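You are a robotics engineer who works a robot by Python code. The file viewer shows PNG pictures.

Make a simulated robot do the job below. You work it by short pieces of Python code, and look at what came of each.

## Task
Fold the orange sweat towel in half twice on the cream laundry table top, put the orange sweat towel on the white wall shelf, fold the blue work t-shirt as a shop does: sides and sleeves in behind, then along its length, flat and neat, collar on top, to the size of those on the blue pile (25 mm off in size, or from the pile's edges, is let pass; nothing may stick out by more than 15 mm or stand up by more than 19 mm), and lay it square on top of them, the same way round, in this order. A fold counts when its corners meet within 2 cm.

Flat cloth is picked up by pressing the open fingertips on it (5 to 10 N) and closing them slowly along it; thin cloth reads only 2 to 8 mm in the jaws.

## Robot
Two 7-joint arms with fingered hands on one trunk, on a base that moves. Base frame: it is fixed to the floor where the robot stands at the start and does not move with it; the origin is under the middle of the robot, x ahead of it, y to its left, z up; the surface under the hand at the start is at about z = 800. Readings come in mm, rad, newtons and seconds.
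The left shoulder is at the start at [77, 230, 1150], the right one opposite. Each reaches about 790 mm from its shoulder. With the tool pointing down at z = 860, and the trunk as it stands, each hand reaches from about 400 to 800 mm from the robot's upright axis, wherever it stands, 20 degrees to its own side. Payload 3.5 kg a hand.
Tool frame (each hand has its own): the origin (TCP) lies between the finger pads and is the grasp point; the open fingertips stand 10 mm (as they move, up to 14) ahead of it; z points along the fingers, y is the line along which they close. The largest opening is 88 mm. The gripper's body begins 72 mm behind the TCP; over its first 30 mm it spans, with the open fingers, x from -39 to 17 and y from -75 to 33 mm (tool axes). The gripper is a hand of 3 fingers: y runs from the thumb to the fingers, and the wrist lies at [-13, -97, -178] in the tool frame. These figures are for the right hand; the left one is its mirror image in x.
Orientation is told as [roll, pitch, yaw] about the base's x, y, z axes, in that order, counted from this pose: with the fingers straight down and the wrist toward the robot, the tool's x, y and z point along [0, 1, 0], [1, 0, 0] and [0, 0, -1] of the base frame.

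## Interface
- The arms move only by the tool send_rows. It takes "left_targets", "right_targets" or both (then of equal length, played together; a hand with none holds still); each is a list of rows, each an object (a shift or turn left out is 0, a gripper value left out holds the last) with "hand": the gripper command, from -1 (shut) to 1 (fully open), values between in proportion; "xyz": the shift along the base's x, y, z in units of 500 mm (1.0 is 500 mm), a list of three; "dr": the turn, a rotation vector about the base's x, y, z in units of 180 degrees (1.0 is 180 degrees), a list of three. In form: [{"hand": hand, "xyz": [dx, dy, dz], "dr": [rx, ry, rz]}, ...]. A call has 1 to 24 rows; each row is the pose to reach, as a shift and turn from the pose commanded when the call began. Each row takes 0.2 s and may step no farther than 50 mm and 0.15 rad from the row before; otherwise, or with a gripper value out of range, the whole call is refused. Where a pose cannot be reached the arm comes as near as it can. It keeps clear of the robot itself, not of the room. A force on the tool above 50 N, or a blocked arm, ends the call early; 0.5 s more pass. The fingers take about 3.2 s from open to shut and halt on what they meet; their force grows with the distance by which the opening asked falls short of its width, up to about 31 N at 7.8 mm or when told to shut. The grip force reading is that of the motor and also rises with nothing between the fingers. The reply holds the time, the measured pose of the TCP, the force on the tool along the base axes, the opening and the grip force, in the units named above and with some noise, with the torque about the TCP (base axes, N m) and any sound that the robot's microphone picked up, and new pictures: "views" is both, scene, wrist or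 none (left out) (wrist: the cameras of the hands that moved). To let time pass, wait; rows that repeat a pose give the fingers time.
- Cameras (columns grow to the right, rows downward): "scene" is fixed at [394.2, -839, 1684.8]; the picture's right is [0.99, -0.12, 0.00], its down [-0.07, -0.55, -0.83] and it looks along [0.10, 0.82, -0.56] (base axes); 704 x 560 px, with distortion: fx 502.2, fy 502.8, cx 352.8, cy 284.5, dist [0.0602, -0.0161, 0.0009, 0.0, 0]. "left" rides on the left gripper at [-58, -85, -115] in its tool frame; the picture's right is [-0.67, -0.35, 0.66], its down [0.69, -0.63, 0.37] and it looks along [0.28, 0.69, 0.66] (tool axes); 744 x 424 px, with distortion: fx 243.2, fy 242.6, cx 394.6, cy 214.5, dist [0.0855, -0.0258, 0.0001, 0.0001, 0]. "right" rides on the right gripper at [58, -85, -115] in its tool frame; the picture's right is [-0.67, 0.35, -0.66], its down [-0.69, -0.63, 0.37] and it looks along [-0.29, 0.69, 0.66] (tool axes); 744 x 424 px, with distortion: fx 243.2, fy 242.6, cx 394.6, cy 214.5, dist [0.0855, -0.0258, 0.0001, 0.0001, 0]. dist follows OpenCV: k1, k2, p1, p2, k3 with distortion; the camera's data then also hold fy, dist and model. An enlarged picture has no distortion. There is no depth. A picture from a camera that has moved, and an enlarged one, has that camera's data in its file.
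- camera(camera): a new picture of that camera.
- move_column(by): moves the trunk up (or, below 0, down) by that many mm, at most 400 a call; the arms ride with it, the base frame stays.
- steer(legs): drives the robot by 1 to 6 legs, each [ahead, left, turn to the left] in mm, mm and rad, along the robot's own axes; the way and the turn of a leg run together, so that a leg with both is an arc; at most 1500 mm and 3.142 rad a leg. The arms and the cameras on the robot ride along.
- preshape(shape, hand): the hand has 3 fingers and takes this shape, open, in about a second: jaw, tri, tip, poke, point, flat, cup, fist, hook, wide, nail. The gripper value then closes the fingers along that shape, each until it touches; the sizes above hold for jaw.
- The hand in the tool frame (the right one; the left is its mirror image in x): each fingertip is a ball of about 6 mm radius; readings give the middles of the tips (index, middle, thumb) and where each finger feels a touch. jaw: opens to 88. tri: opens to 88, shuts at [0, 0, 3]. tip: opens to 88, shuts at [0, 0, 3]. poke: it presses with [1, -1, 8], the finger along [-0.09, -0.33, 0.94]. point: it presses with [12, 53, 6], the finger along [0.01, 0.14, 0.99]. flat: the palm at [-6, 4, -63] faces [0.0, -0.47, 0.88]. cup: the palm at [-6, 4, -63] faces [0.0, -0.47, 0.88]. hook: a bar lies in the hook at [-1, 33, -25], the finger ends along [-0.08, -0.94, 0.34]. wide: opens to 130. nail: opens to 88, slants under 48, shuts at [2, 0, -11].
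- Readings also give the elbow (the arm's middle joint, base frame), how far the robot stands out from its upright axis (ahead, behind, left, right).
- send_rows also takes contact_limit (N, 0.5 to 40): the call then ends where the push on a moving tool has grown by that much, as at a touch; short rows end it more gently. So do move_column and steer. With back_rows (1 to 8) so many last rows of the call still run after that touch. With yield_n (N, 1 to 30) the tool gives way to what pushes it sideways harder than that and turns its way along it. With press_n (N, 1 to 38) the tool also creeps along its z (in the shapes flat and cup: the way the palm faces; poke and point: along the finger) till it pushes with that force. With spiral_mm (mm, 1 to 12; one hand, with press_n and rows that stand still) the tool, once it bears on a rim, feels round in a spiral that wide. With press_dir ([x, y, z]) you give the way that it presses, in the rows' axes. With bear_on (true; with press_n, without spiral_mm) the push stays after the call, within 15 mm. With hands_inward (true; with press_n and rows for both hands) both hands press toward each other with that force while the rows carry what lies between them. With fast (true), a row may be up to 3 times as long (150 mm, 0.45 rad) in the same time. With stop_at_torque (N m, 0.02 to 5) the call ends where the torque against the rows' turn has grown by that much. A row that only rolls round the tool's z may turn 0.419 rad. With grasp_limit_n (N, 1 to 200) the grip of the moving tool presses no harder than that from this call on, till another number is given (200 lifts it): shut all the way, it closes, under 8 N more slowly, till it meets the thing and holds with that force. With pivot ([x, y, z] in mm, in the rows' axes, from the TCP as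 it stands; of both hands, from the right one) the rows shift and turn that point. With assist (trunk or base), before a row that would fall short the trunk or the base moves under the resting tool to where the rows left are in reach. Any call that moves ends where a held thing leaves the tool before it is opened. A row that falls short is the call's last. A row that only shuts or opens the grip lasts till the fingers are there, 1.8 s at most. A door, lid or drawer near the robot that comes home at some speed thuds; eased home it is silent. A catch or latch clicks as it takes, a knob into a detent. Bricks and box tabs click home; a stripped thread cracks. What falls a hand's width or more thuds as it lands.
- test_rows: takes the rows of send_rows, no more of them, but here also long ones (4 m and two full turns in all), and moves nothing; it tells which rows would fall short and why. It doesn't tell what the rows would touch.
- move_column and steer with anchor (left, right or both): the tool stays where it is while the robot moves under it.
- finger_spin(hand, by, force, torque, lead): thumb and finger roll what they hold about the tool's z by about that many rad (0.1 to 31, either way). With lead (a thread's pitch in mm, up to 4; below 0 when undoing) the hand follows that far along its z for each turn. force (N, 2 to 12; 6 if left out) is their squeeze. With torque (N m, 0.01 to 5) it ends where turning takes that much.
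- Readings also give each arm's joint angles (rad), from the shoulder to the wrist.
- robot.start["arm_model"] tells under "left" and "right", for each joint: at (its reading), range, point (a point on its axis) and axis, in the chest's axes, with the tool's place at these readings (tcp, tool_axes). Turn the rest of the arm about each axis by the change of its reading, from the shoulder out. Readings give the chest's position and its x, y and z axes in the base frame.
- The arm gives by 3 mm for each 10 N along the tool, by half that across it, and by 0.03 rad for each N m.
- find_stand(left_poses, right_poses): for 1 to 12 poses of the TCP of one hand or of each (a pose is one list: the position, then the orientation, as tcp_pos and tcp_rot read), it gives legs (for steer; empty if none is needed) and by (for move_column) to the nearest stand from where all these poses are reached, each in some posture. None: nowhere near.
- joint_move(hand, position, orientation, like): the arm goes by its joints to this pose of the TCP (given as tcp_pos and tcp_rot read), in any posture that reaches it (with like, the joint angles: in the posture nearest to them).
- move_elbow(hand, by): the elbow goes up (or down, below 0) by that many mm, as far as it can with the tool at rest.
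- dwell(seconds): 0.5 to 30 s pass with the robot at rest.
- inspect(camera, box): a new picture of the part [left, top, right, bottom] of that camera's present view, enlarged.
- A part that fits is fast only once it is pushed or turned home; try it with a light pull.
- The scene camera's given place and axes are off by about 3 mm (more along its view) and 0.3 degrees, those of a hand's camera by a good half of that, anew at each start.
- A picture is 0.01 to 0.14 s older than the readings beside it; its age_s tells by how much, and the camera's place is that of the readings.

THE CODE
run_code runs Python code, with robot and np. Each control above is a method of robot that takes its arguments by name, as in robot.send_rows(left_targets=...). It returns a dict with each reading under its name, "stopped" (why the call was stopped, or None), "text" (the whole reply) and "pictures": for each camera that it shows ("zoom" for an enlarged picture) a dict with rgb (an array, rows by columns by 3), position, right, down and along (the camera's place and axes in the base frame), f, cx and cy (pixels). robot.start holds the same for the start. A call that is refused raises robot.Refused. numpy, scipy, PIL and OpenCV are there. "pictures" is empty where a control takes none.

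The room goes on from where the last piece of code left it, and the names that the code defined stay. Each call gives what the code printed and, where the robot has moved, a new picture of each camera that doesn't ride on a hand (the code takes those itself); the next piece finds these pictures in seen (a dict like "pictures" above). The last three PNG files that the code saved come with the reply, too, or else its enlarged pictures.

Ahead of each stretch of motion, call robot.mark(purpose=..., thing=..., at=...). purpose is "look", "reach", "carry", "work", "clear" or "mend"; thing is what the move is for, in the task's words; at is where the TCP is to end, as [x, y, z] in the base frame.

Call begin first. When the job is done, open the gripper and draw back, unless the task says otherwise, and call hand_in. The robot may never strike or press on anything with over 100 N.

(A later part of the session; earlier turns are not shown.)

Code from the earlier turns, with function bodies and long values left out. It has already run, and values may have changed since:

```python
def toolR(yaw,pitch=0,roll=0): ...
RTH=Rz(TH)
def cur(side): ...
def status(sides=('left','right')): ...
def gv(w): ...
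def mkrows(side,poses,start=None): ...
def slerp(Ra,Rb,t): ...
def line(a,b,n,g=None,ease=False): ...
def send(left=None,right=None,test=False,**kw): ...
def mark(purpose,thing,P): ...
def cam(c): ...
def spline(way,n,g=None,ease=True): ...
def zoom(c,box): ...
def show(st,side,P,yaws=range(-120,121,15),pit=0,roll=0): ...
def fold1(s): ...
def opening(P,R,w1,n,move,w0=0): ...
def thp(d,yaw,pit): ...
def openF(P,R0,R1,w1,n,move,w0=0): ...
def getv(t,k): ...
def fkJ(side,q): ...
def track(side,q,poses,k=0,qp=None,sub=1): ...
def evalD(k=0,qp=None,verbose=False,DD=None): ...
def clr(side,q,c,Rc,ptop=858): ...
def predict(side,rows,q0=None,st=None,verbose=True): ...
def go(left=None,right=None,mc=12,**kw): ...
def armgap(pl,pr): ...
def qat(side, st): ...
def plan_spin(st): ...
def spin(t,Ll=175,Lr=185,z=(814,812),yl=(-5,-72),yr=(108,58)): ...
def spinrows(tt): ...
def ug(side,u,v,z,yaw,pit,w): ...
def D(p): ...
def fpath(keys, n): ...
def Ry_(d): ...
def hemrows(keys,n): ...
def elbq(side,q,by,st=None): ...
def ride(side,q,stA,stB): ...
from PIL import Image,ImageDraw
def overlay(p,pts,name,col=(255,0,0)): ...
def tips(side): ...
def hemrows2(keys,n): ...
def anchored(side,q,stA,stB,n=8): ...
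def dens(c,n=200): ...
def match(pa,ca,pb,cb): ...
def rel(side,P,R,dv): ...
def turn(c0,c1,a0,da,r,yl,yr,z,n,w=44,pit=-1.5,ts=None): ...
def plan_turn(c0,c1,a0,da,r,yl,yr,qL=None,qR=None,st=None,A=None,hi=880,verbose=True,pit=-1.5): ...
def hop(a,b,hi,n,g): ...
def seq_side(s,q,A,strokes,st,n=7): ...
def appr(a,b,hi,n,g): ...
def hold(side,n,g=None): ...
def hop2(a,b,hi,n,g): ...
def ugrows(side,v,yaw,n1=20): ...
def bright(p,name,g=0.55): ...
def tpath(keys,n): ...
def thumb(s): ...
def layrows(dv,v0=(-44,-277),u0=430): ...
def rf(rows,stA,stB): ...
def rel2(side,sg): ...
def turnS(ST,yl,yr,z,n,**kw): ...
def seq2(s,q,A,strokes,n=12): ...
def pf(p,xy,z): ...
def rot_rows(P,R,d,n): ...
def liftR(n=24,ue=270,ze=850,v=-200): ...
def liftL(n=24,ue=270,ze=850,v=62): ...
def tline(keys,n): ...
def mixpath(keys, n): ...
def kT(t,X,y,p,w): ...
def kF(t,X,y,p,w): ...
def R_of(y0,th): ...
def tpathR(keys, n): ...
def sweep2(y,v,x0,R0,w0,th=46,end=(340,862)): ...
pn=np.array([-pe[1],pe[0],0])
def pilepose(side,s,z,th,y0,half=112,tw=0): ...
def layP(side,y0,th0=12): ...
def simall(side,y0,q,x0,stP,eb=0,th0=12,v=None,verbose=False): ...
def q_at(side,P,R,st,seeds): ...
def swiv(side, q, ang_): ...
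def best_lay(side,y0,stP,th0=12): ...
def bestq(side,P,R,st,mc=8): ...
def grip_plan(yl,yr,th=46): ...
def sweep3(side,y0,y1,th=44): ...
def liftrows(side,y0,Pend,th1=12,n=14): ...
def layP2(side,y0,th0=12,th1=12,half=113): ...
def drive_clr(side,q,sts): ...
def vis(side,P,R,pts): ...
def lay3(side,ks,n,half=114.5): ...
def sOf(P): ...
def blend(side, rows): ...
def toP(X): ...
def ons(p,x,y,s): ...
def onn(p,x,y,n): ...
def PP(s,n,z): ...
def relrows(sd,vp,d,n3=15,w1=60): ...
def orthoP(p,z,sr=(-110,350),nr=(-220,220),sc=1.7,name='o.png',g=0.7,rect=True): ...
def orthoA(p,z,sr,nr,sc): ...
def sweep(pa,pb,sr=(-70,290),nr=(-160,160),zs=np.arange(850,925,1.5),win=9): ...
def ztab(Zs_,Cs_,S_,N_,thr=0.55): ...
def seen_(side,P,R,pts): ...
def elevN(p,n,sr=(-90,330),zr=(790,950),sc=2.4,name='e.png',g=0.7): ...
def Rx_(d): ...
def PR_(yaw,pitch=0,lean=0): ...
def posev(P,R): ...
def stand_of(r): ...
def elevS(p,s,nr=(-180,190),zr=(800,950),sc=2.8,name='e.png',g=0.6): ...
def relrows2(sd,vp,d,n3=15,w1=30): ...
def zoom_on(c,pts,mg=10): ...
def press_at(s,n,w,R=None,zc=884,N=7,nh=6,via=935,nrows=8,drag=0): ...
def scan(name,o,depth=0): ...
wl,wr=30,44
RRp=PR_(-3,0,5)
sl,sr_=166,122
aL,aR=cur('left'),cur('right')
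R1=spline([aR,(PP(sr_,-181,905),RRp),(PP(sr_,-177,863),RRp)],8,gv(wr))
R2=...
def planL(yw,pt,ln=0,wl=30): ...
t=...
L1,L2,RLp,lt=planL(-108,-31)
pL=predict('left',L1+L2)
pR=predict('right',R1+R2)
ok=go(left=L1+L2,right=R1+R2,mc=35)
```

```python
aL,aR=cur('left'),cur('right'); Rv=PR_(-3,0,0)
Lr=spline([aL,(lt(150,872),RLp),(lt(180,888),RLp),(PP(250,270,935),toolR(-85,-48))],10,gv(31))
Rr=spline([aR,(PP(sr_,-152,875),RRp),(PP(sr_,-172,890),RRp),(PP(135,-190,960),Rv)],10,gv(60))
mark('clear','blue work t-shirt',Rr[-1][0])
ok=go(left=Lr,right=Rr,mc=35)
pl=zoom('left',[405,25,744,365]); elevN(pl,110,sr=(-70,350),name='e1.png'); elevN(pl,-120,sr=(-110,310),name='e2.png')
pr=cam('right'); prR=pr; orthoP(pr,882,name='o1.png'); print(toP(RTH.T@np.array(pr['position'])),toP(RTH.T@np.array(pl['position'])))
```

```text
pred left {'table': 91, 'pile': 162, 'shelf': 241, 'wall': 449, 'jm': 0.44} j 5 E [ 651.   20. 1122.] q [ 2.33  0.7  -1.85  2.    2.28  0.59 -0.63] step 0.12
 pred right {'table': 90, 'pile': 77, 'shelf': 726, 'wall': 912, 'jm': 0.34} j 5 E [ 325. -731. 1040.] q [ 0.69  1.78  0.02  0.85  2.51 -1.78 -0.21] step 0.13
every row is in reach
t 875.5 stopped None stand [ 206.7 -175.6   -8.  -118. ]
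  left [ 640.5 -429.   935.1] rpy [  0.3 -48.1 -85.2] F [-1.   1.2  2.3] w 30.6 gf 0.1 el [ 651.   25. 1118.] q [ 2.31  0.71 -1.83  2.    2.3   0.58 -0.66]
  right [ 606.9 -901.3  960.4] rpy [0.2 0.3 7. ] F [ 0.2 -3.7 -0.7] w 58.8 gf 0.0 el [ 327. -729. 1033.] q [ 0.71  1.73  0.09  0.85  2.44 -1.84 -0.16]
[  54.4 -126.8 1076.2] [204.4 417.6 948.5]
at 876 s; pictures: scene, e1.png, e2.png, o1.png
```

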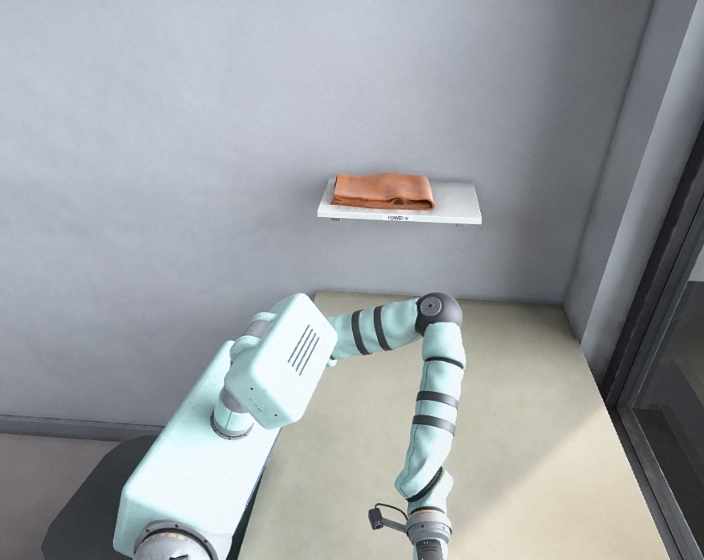

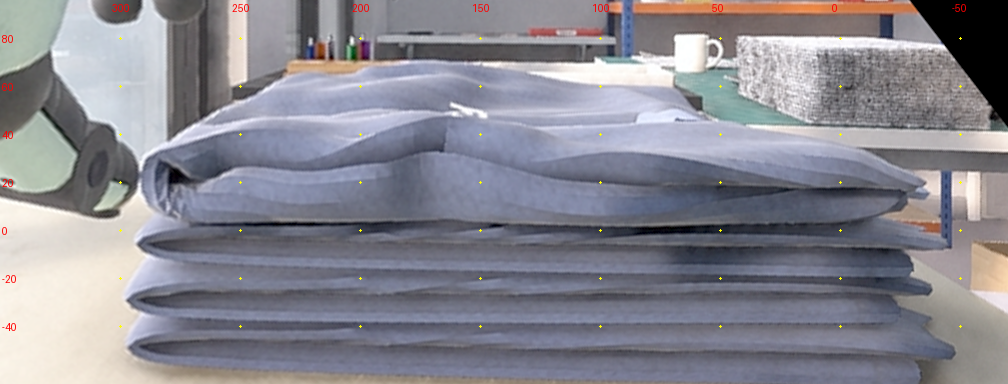

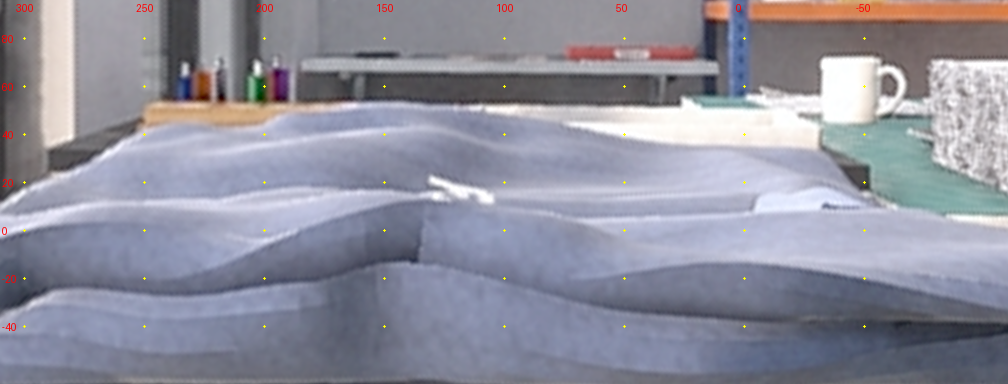

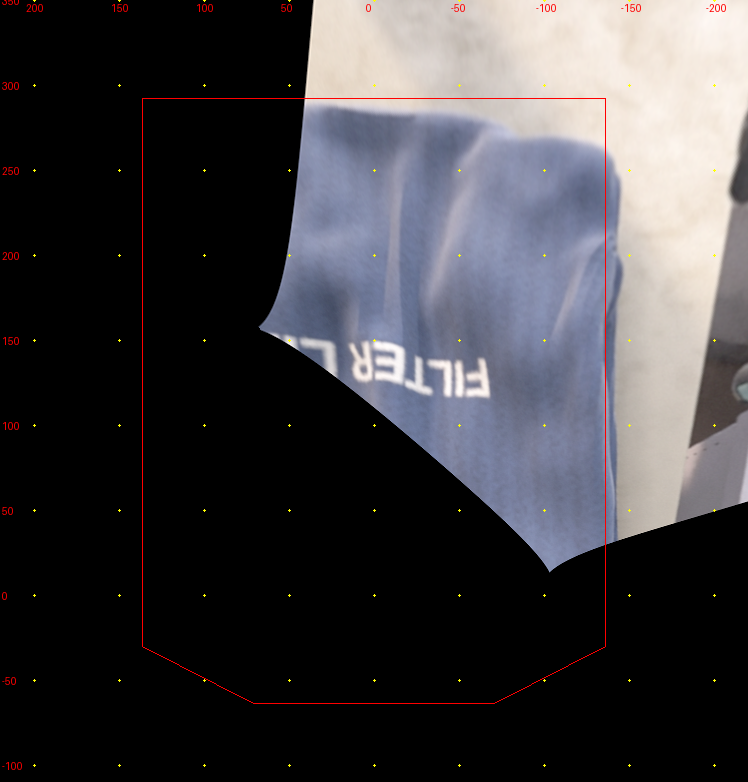

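```python
a=cur('right'); R=PR_(-3,0,0)
r=spline([a,(PP(146,-122,930),R),(PP(148,-113,883),R)],7,gv(40))
mark('work','blue work t-shirt: press flat',PP(148,-110,877))
if go(right=r,mc=35):
    P=r[-1][0]
    send(right=[(P+pn*d,R,gv(40)) for d in (0,0,1,2,3,3,3,3)],press_n=7); status(['right']); print(np.round(toP(cur('right')[0]),1))
    a=cur('right')
    r=spline([a,(PP(148,-110,905),R),(PP(140,-100,955),R)],4,gv(30))
    mark('clear','blue work t-shirt',r[-1][0]); go(right=r,mc=35)
    pl=zoom('left',[405,25,744,365]); elevN(pl,-120,sr=(-110,310),name='e2.png')
    pr=cam('right'); prR=pr; orthoP(pr,885,name='o1.png'); print(toP(RTH.T@np.array(pr['position'])))
```

```text
pred right {'table': 80, 'pile': 72, 'shelf': 726, 'wall': 912, 'jm': 0.38} j 5 E [ 265. -738.  959.] q [ 0.05  1.48  0.72  1.45  2.18 -1.64  0.07] step 0.39
every row is in reach
t 877.3 stopped None stand [ 206.7 -175.6   -8.  -118. ]
  right [ 605.4 -823.5  882.8] rpy [-0.1 -0.1  6.9] F [-0.  -2.1  2. ] w 40.2 gf 0.0 el [ 269. -734.  945.] q [ 0.12  1.44  0.72  1.46  2.15 -1.71  0.11]
t 879.2 stopped None stand [ 206.7 -175.6   -8.  -118. ]
  right [ 605.5 -821.2  877.8] rpy [-0.1 -0.3  6.8] F [ 0.  -4.1  5.7] w 39.3 gf 0.0 el [ 268. -734.  941.] q [ 0.12  1.42  0.72  1.48  2.13 -1.7   0.11]
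[ 147.6 -110.1  877.8]
 pred right {'table': 72, 'pile': 66, 'shelf': 726, 'wall': 911, 'jm': 0.56} j 5 E [ 275. -738.  987.] q [ 0.08  1.57  0.85  1.42  2.3  -1.85  0.23] step 0.05
every row is in reach
t 881.2 stopped None stand [ 206.7 -175.6   -8.  -118. ]
  right [ 596.9 -813.2  953.4] rpy [ 0.  -0.1  6.9] F [-1.  -1.9  0.5] w 28.5 gf 0.1 el [ 272. -736.  986.] q [ 0.08  1.56  0.86  1.43  2.29 -1.84  0.23]
[  59.3  -37.7 1068.4]
at 881 s; pictures: scene, e2.png, o1.png
```

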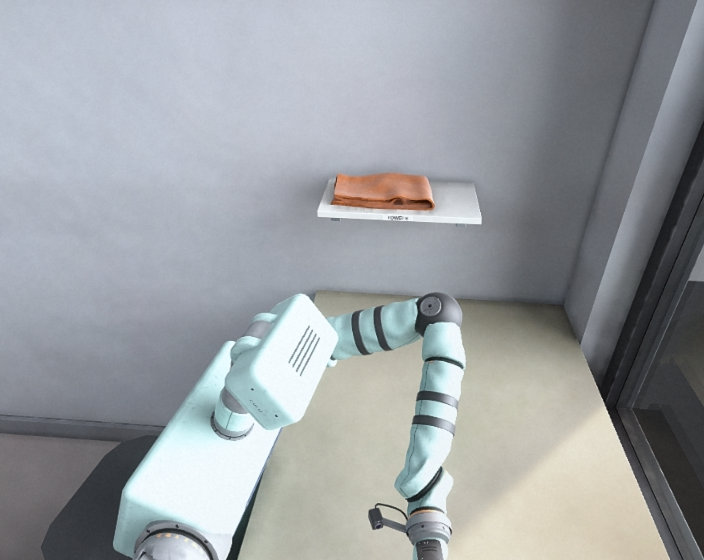

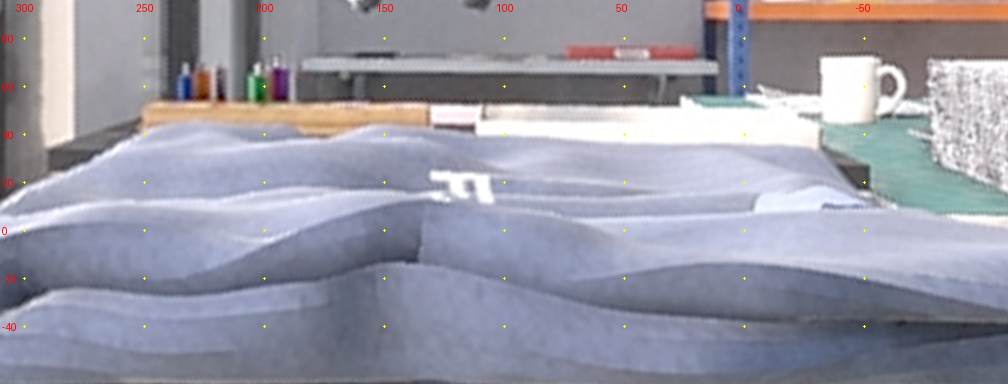

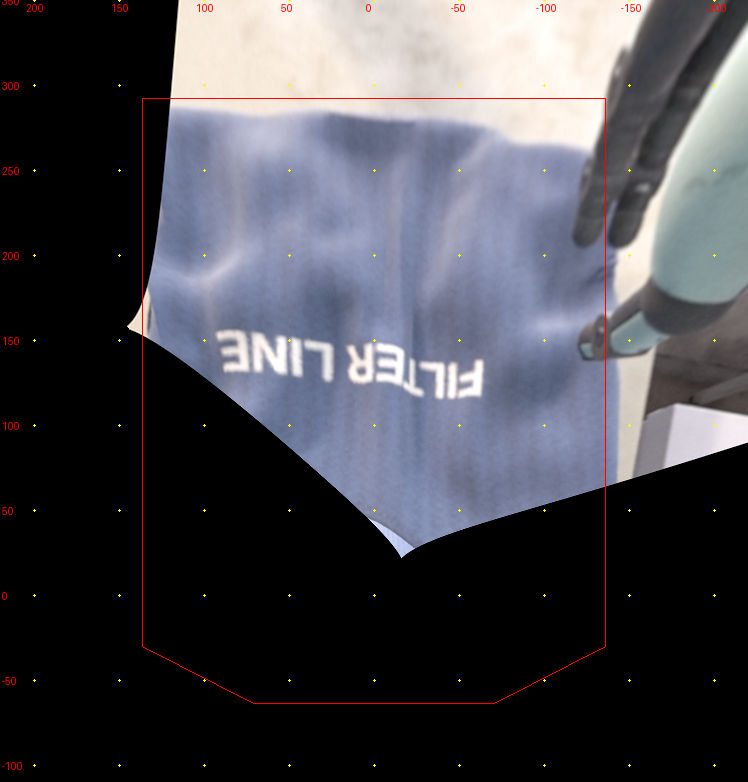

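```python
a=cur('right'); R=PR_(2,0,0)
r=spline([a,(PP(155,50,945),R),(PP(161,98,922),R),(PP(162,100,883),R)],11,gv(26))
mark('work','blue work t-shirt: press flat',PP(162,98,877))
if go(right=r,mc=35):
    P=r[-1][0]
    send(right=[(P-pn*d,R,gv(26)) for d in (0,0,0.7,1.4,2,2,2)],press_n=7); status(['right']); print(np.round(toP(cur('right')[0]),1))
    a=cur('right')
    r=spline([a,(PP(161,97,905),R),(PP(135,78,962),PR_(0,0,0))],5,gv(50))
    mark('clear','blue work t-shirt',r[-1][0]); go(right=r,mc=35)
    pl=zoom('left',[405,25,744,365]); elevN(pl,110,sr=(-70,350),name='e1.png')
    pr=cam('right'); prL=pr; orthoP(pr,880,name='o1.png')
```

```text
pred right {'table': 77, 'pile': 72, 'shelf': 726, 'wall': 911, 'jm': 0.26} j 4 E [ 244. -734.  944.] q [-0.05  1.41  0.84  2.25  2.06 -1.63  0.72] step 0.1
every row is in reach
t 884.5 stopped None stand [ 206.7 -175.6   -8.  -118. ]
  right [ 583.9 -613.   883.1] rpy [ 0.   0.4 12.2] F [ 0.  -2.8  0.5] w 25.2 gf 0.1 el [ 244. -732.  944.] q [-0.04  1.41  0.83  2.24  2.06 -1.63  0.71]
t 886.2 stopped None stand [ 206.7 -175.6   -8.  -118. ]
  right [ 582.9 -612.9  878.2] rpy [-0.1 -0.1 12.2] F [ 1.1 -3.   6.5] w 25.5 gf 0.0 el [ 241. -731.  938.] q [-0.05  1.39  0.83  2.25  2.04 -1.62  0.7 ]
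[161.6  99.1 878.2]
 pred right {'table': 81, 'pile': 76, 'shelf': 725, 'wall': 910, 'jm': 0.29} j 4 E [ 243. -735.  973.] q [-0.1   1.48  1.13  2.11  2.34 -1.87  0.79] step 0.08
every row is in reach
t 887.6 stopped None stand [ 206.7 -175.6   -8.  -118. ]
  right [ 560.6 -639.1  959.6] rpy [ 0.3 -0.2  9.9] F [-0.1 -2.7  0. ] w 50.1 gf 0.0 el [ 240. -733.  971.] q [-0.1   1.47  1.13  2.12  2.34 -1.86  0.78]
at 888 s; pictures: scene, e1.png, o1.png
```

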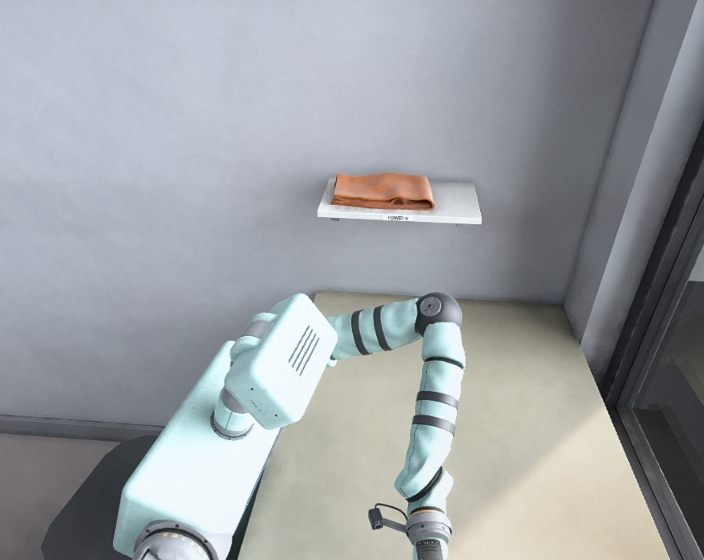

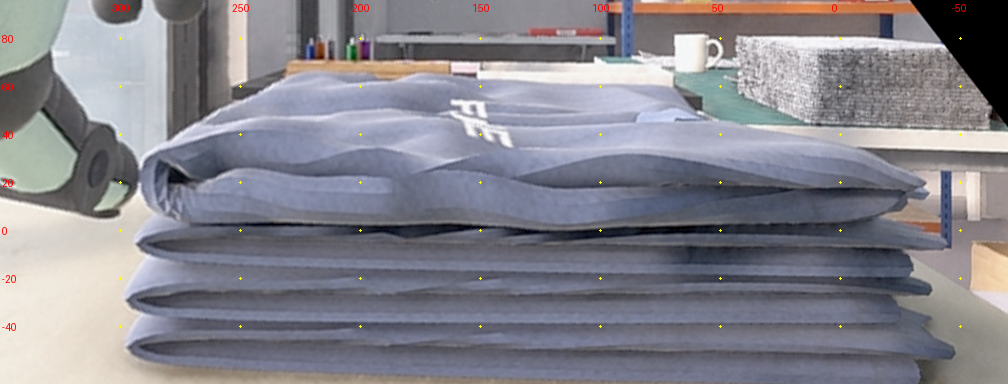

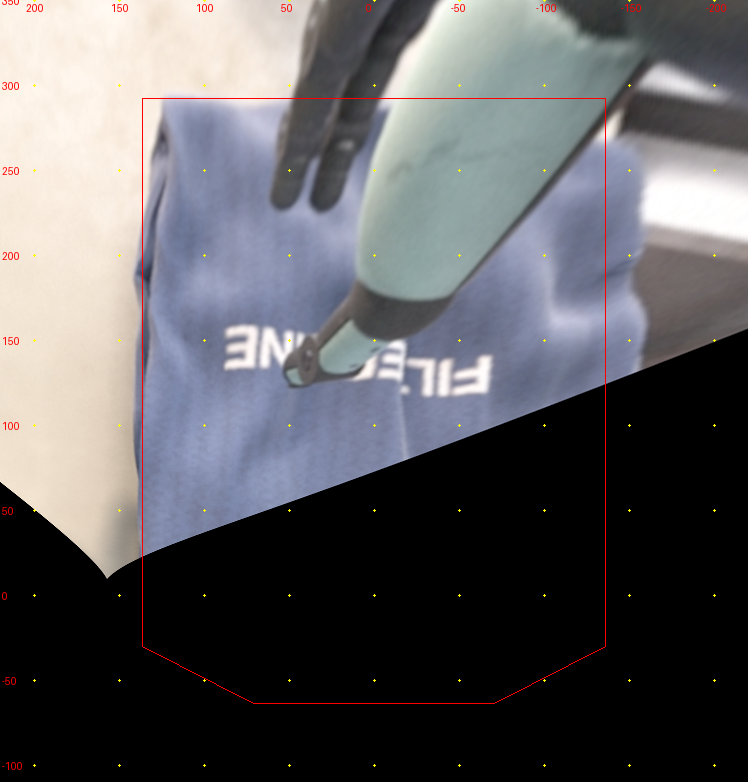

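```python
aL,aR=cur('left'),cur('right')
for Pq,Rq in [(PP(-10,-130,1020),PR_(0,0,0)),(PP(0,-130,1030),PR_(5,-5,0)),(PP(10,-120,1040),PR_(10,0,0))]:
    Rr=spline([aR,(PP(90,-30,1000),slerp(aR[1],Rq,0.5)),(Pq,Rq)],11,1.0)
    Lr=line(aL,(PP(240,340,1010),toolR(-85,-35)),11,1.0,ease=True)
    pL=predict('left',Lr); pR=predict('right',Rr); print(armgap(pL,pR))
    t=robot.test_rows(left_targets=mkrows('left',Lr),right_targets=mkrows('right',Rr)); print(t['text'].split('\n')[0][:200])
    if 'every row' in t['text']: break
mark('clear','blue work t-shirt',Rr[-1][0])
ok=go(left=Lr,right=Rr,mc=35)
pr=cam('right'); orthoP(pr,878,name='o1.png',sc=2.0); print(toP(RTH.T@np.array(pr['position'])))
pl=cam('left'); Image.fromarray(np.array(pl['rgb']).astype('uint8')).resize((1116,636)).save('l1.png')
Image.fromarray(np.array(pr['rgb']).astype('uint8')).resize((1116,636)).save('r1.png')
```

```text
pred left {'table': 114, 'pile': 305, 'shelf': 176, 'wall': 386, 'jm': 0.24} j 5 E [ 584.   84. 1212.] q [ 2.7   0.95 -1.92  2.14  2.62  0.17 -0.47] step 0.05
 pred right {'table': 96, 'pile': 87, 'shelf': 725, 'wall': 910, 'jm': 0.19} j 5 E [ 235. -733. 1000.] q [-0.21  1.54  1.47  1.18  2.67 -2.51  0.35] step 0.09
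294.26453356271287
every row is in reach
 pred left {'table': 114, 'pile': 305, 'shelf': 176, 'wall': 386, 'jm': 0.24} j 5 E [ 584.   84. 1212.] q [ 2.7   0.95 -1.92  2.14  2.62  0.17 -0.47] step 0.05
 pred right {'table': 96, 'pile': 87, 'shelf': 725, 'wall': 910, 'jm': 0.19} j 5 E [ 235. -733. 1000.] q [-0.21  1.54  1.47  1.18  2.67 -2.51  0.35] step 0.09
every row is in reach
t 890.9 stopped None stand [ 206.7 -175.6   -8.  -118. ]
  left [ 618.  -361.6 1010.4] rpy [ -0.2 -34.9 -85. ] F [ 0.1 -1.   0.8] w 81.6 gf 0.1 el [ 582.   87. 1211.] q [ 2.7   0.96 -1.92  2.14  2.6   0.17 -0.44]
  right [ 453.7 -867.9 1021. ] rpy [ 0.1  0.1 10. ] F [ 0.2 -3.2  1.3] w 81.6 gf 0.2 el [ 233. -730. 1002.] q [-0.22  1.54  1.48  1.18  2.67 -2.5   0.34]
[ -94.1  -71.4 1136.6]
at 892 s; pictures: scene, o1.png, l1.png, r1.png
```

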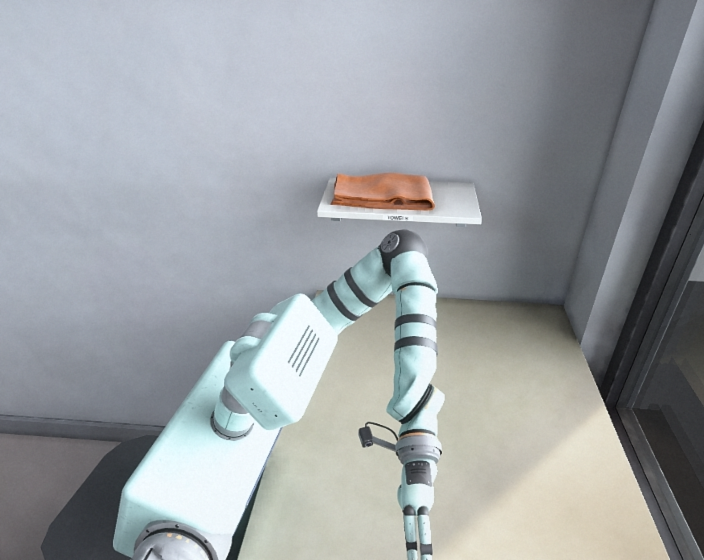

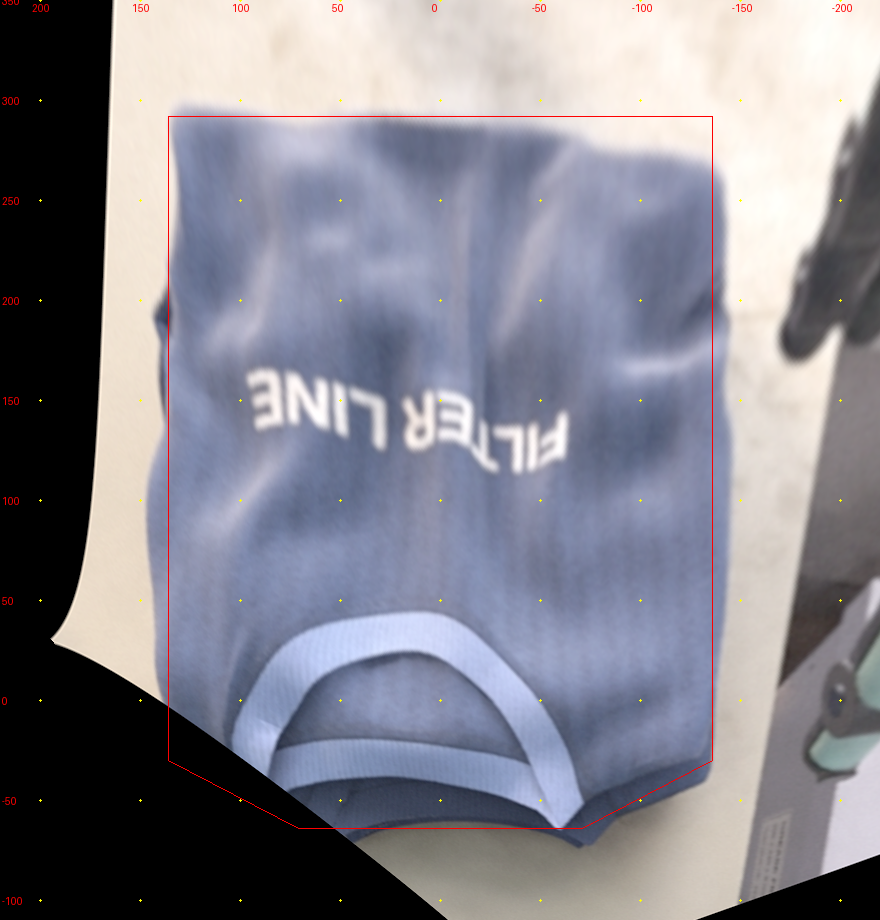

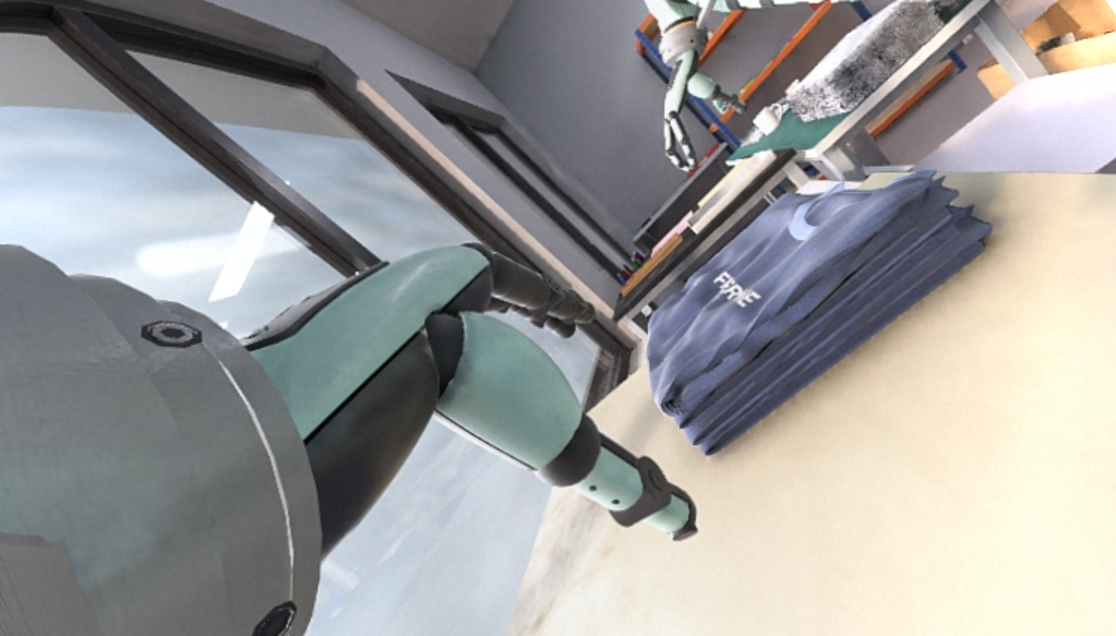

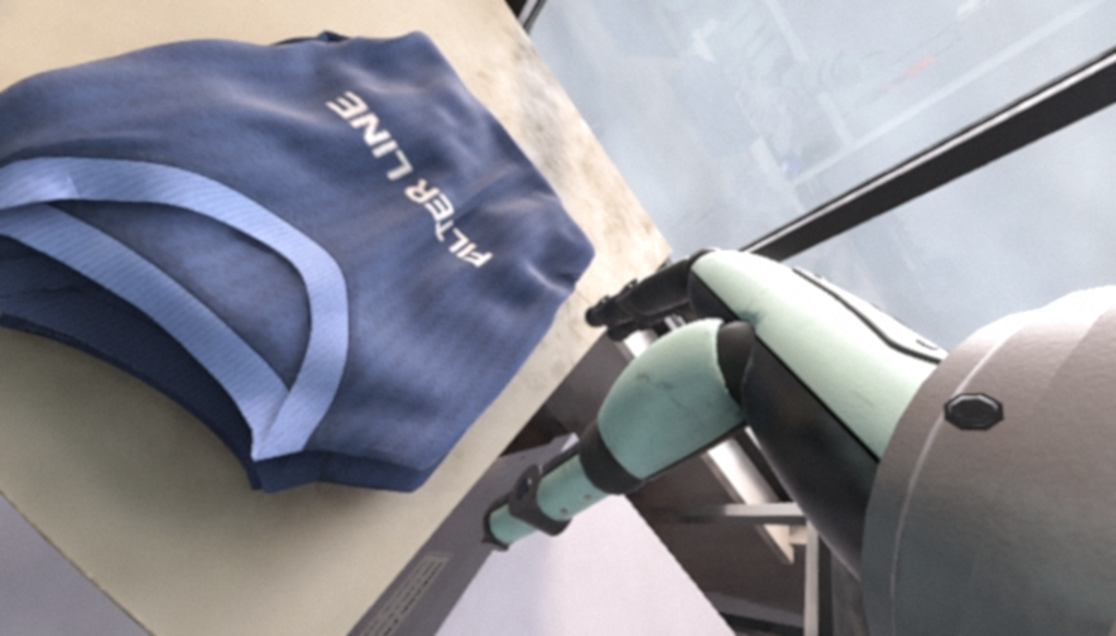

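```python
z1=zoom('scene',[305,145,495,240]); Image.fromarray(np.array(z1['rgb']).astype('uint8')).save('t.png')
z2=zoom('left',[410,95,690,320]); Image.fromarray(np.array(z2['rgb']).astype('uint8')).save('u.png')
status(['left','right'])
```

```text
t 890.9 stopped None stand [ 206.7 -175.6   -8.  -118. ]
  left [ 618.  -361.6 1010.4] rpy [ -0.2 -34.9 -85. ] F [ 0.1 -1.   0.8] w 81.6 gf 0.1 el [ 582.   87. 1211.] q [ 2.7   0.96 -1.92  2.14  2.6   0.17 -0.44]
  right [ 453.7 -867.9 1021. ] rpy [ 0.1  0.1 10. ] F [ 0.2 -3.2  1.3] w 81.6 gf 0.2 el [ 233. -730. 1002.] q [-0.22  1.54  1.48  1.18  2.67 -2.5   0.34]
at 894 s; pictures: t.png, u.png
```

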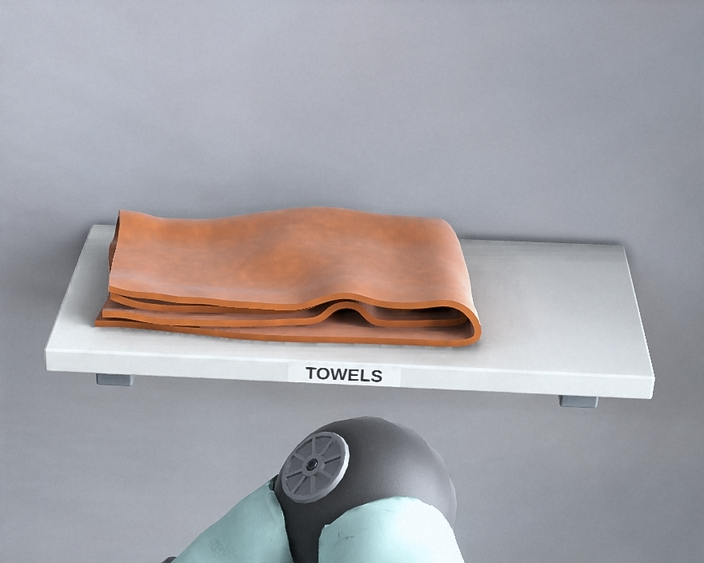

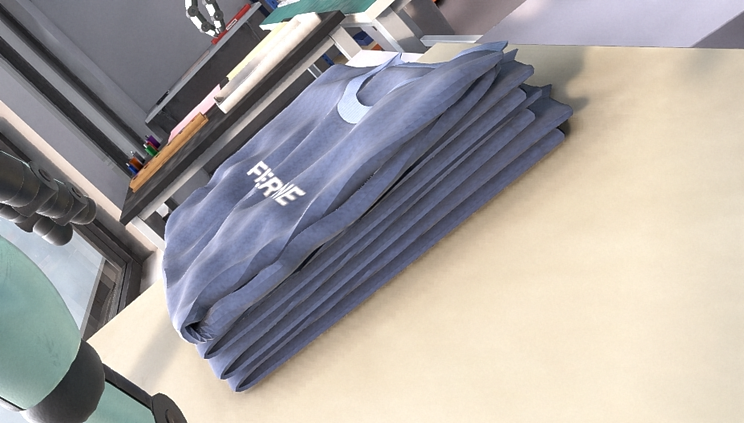

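Request:
hand_in()

```text
Handed in.
```

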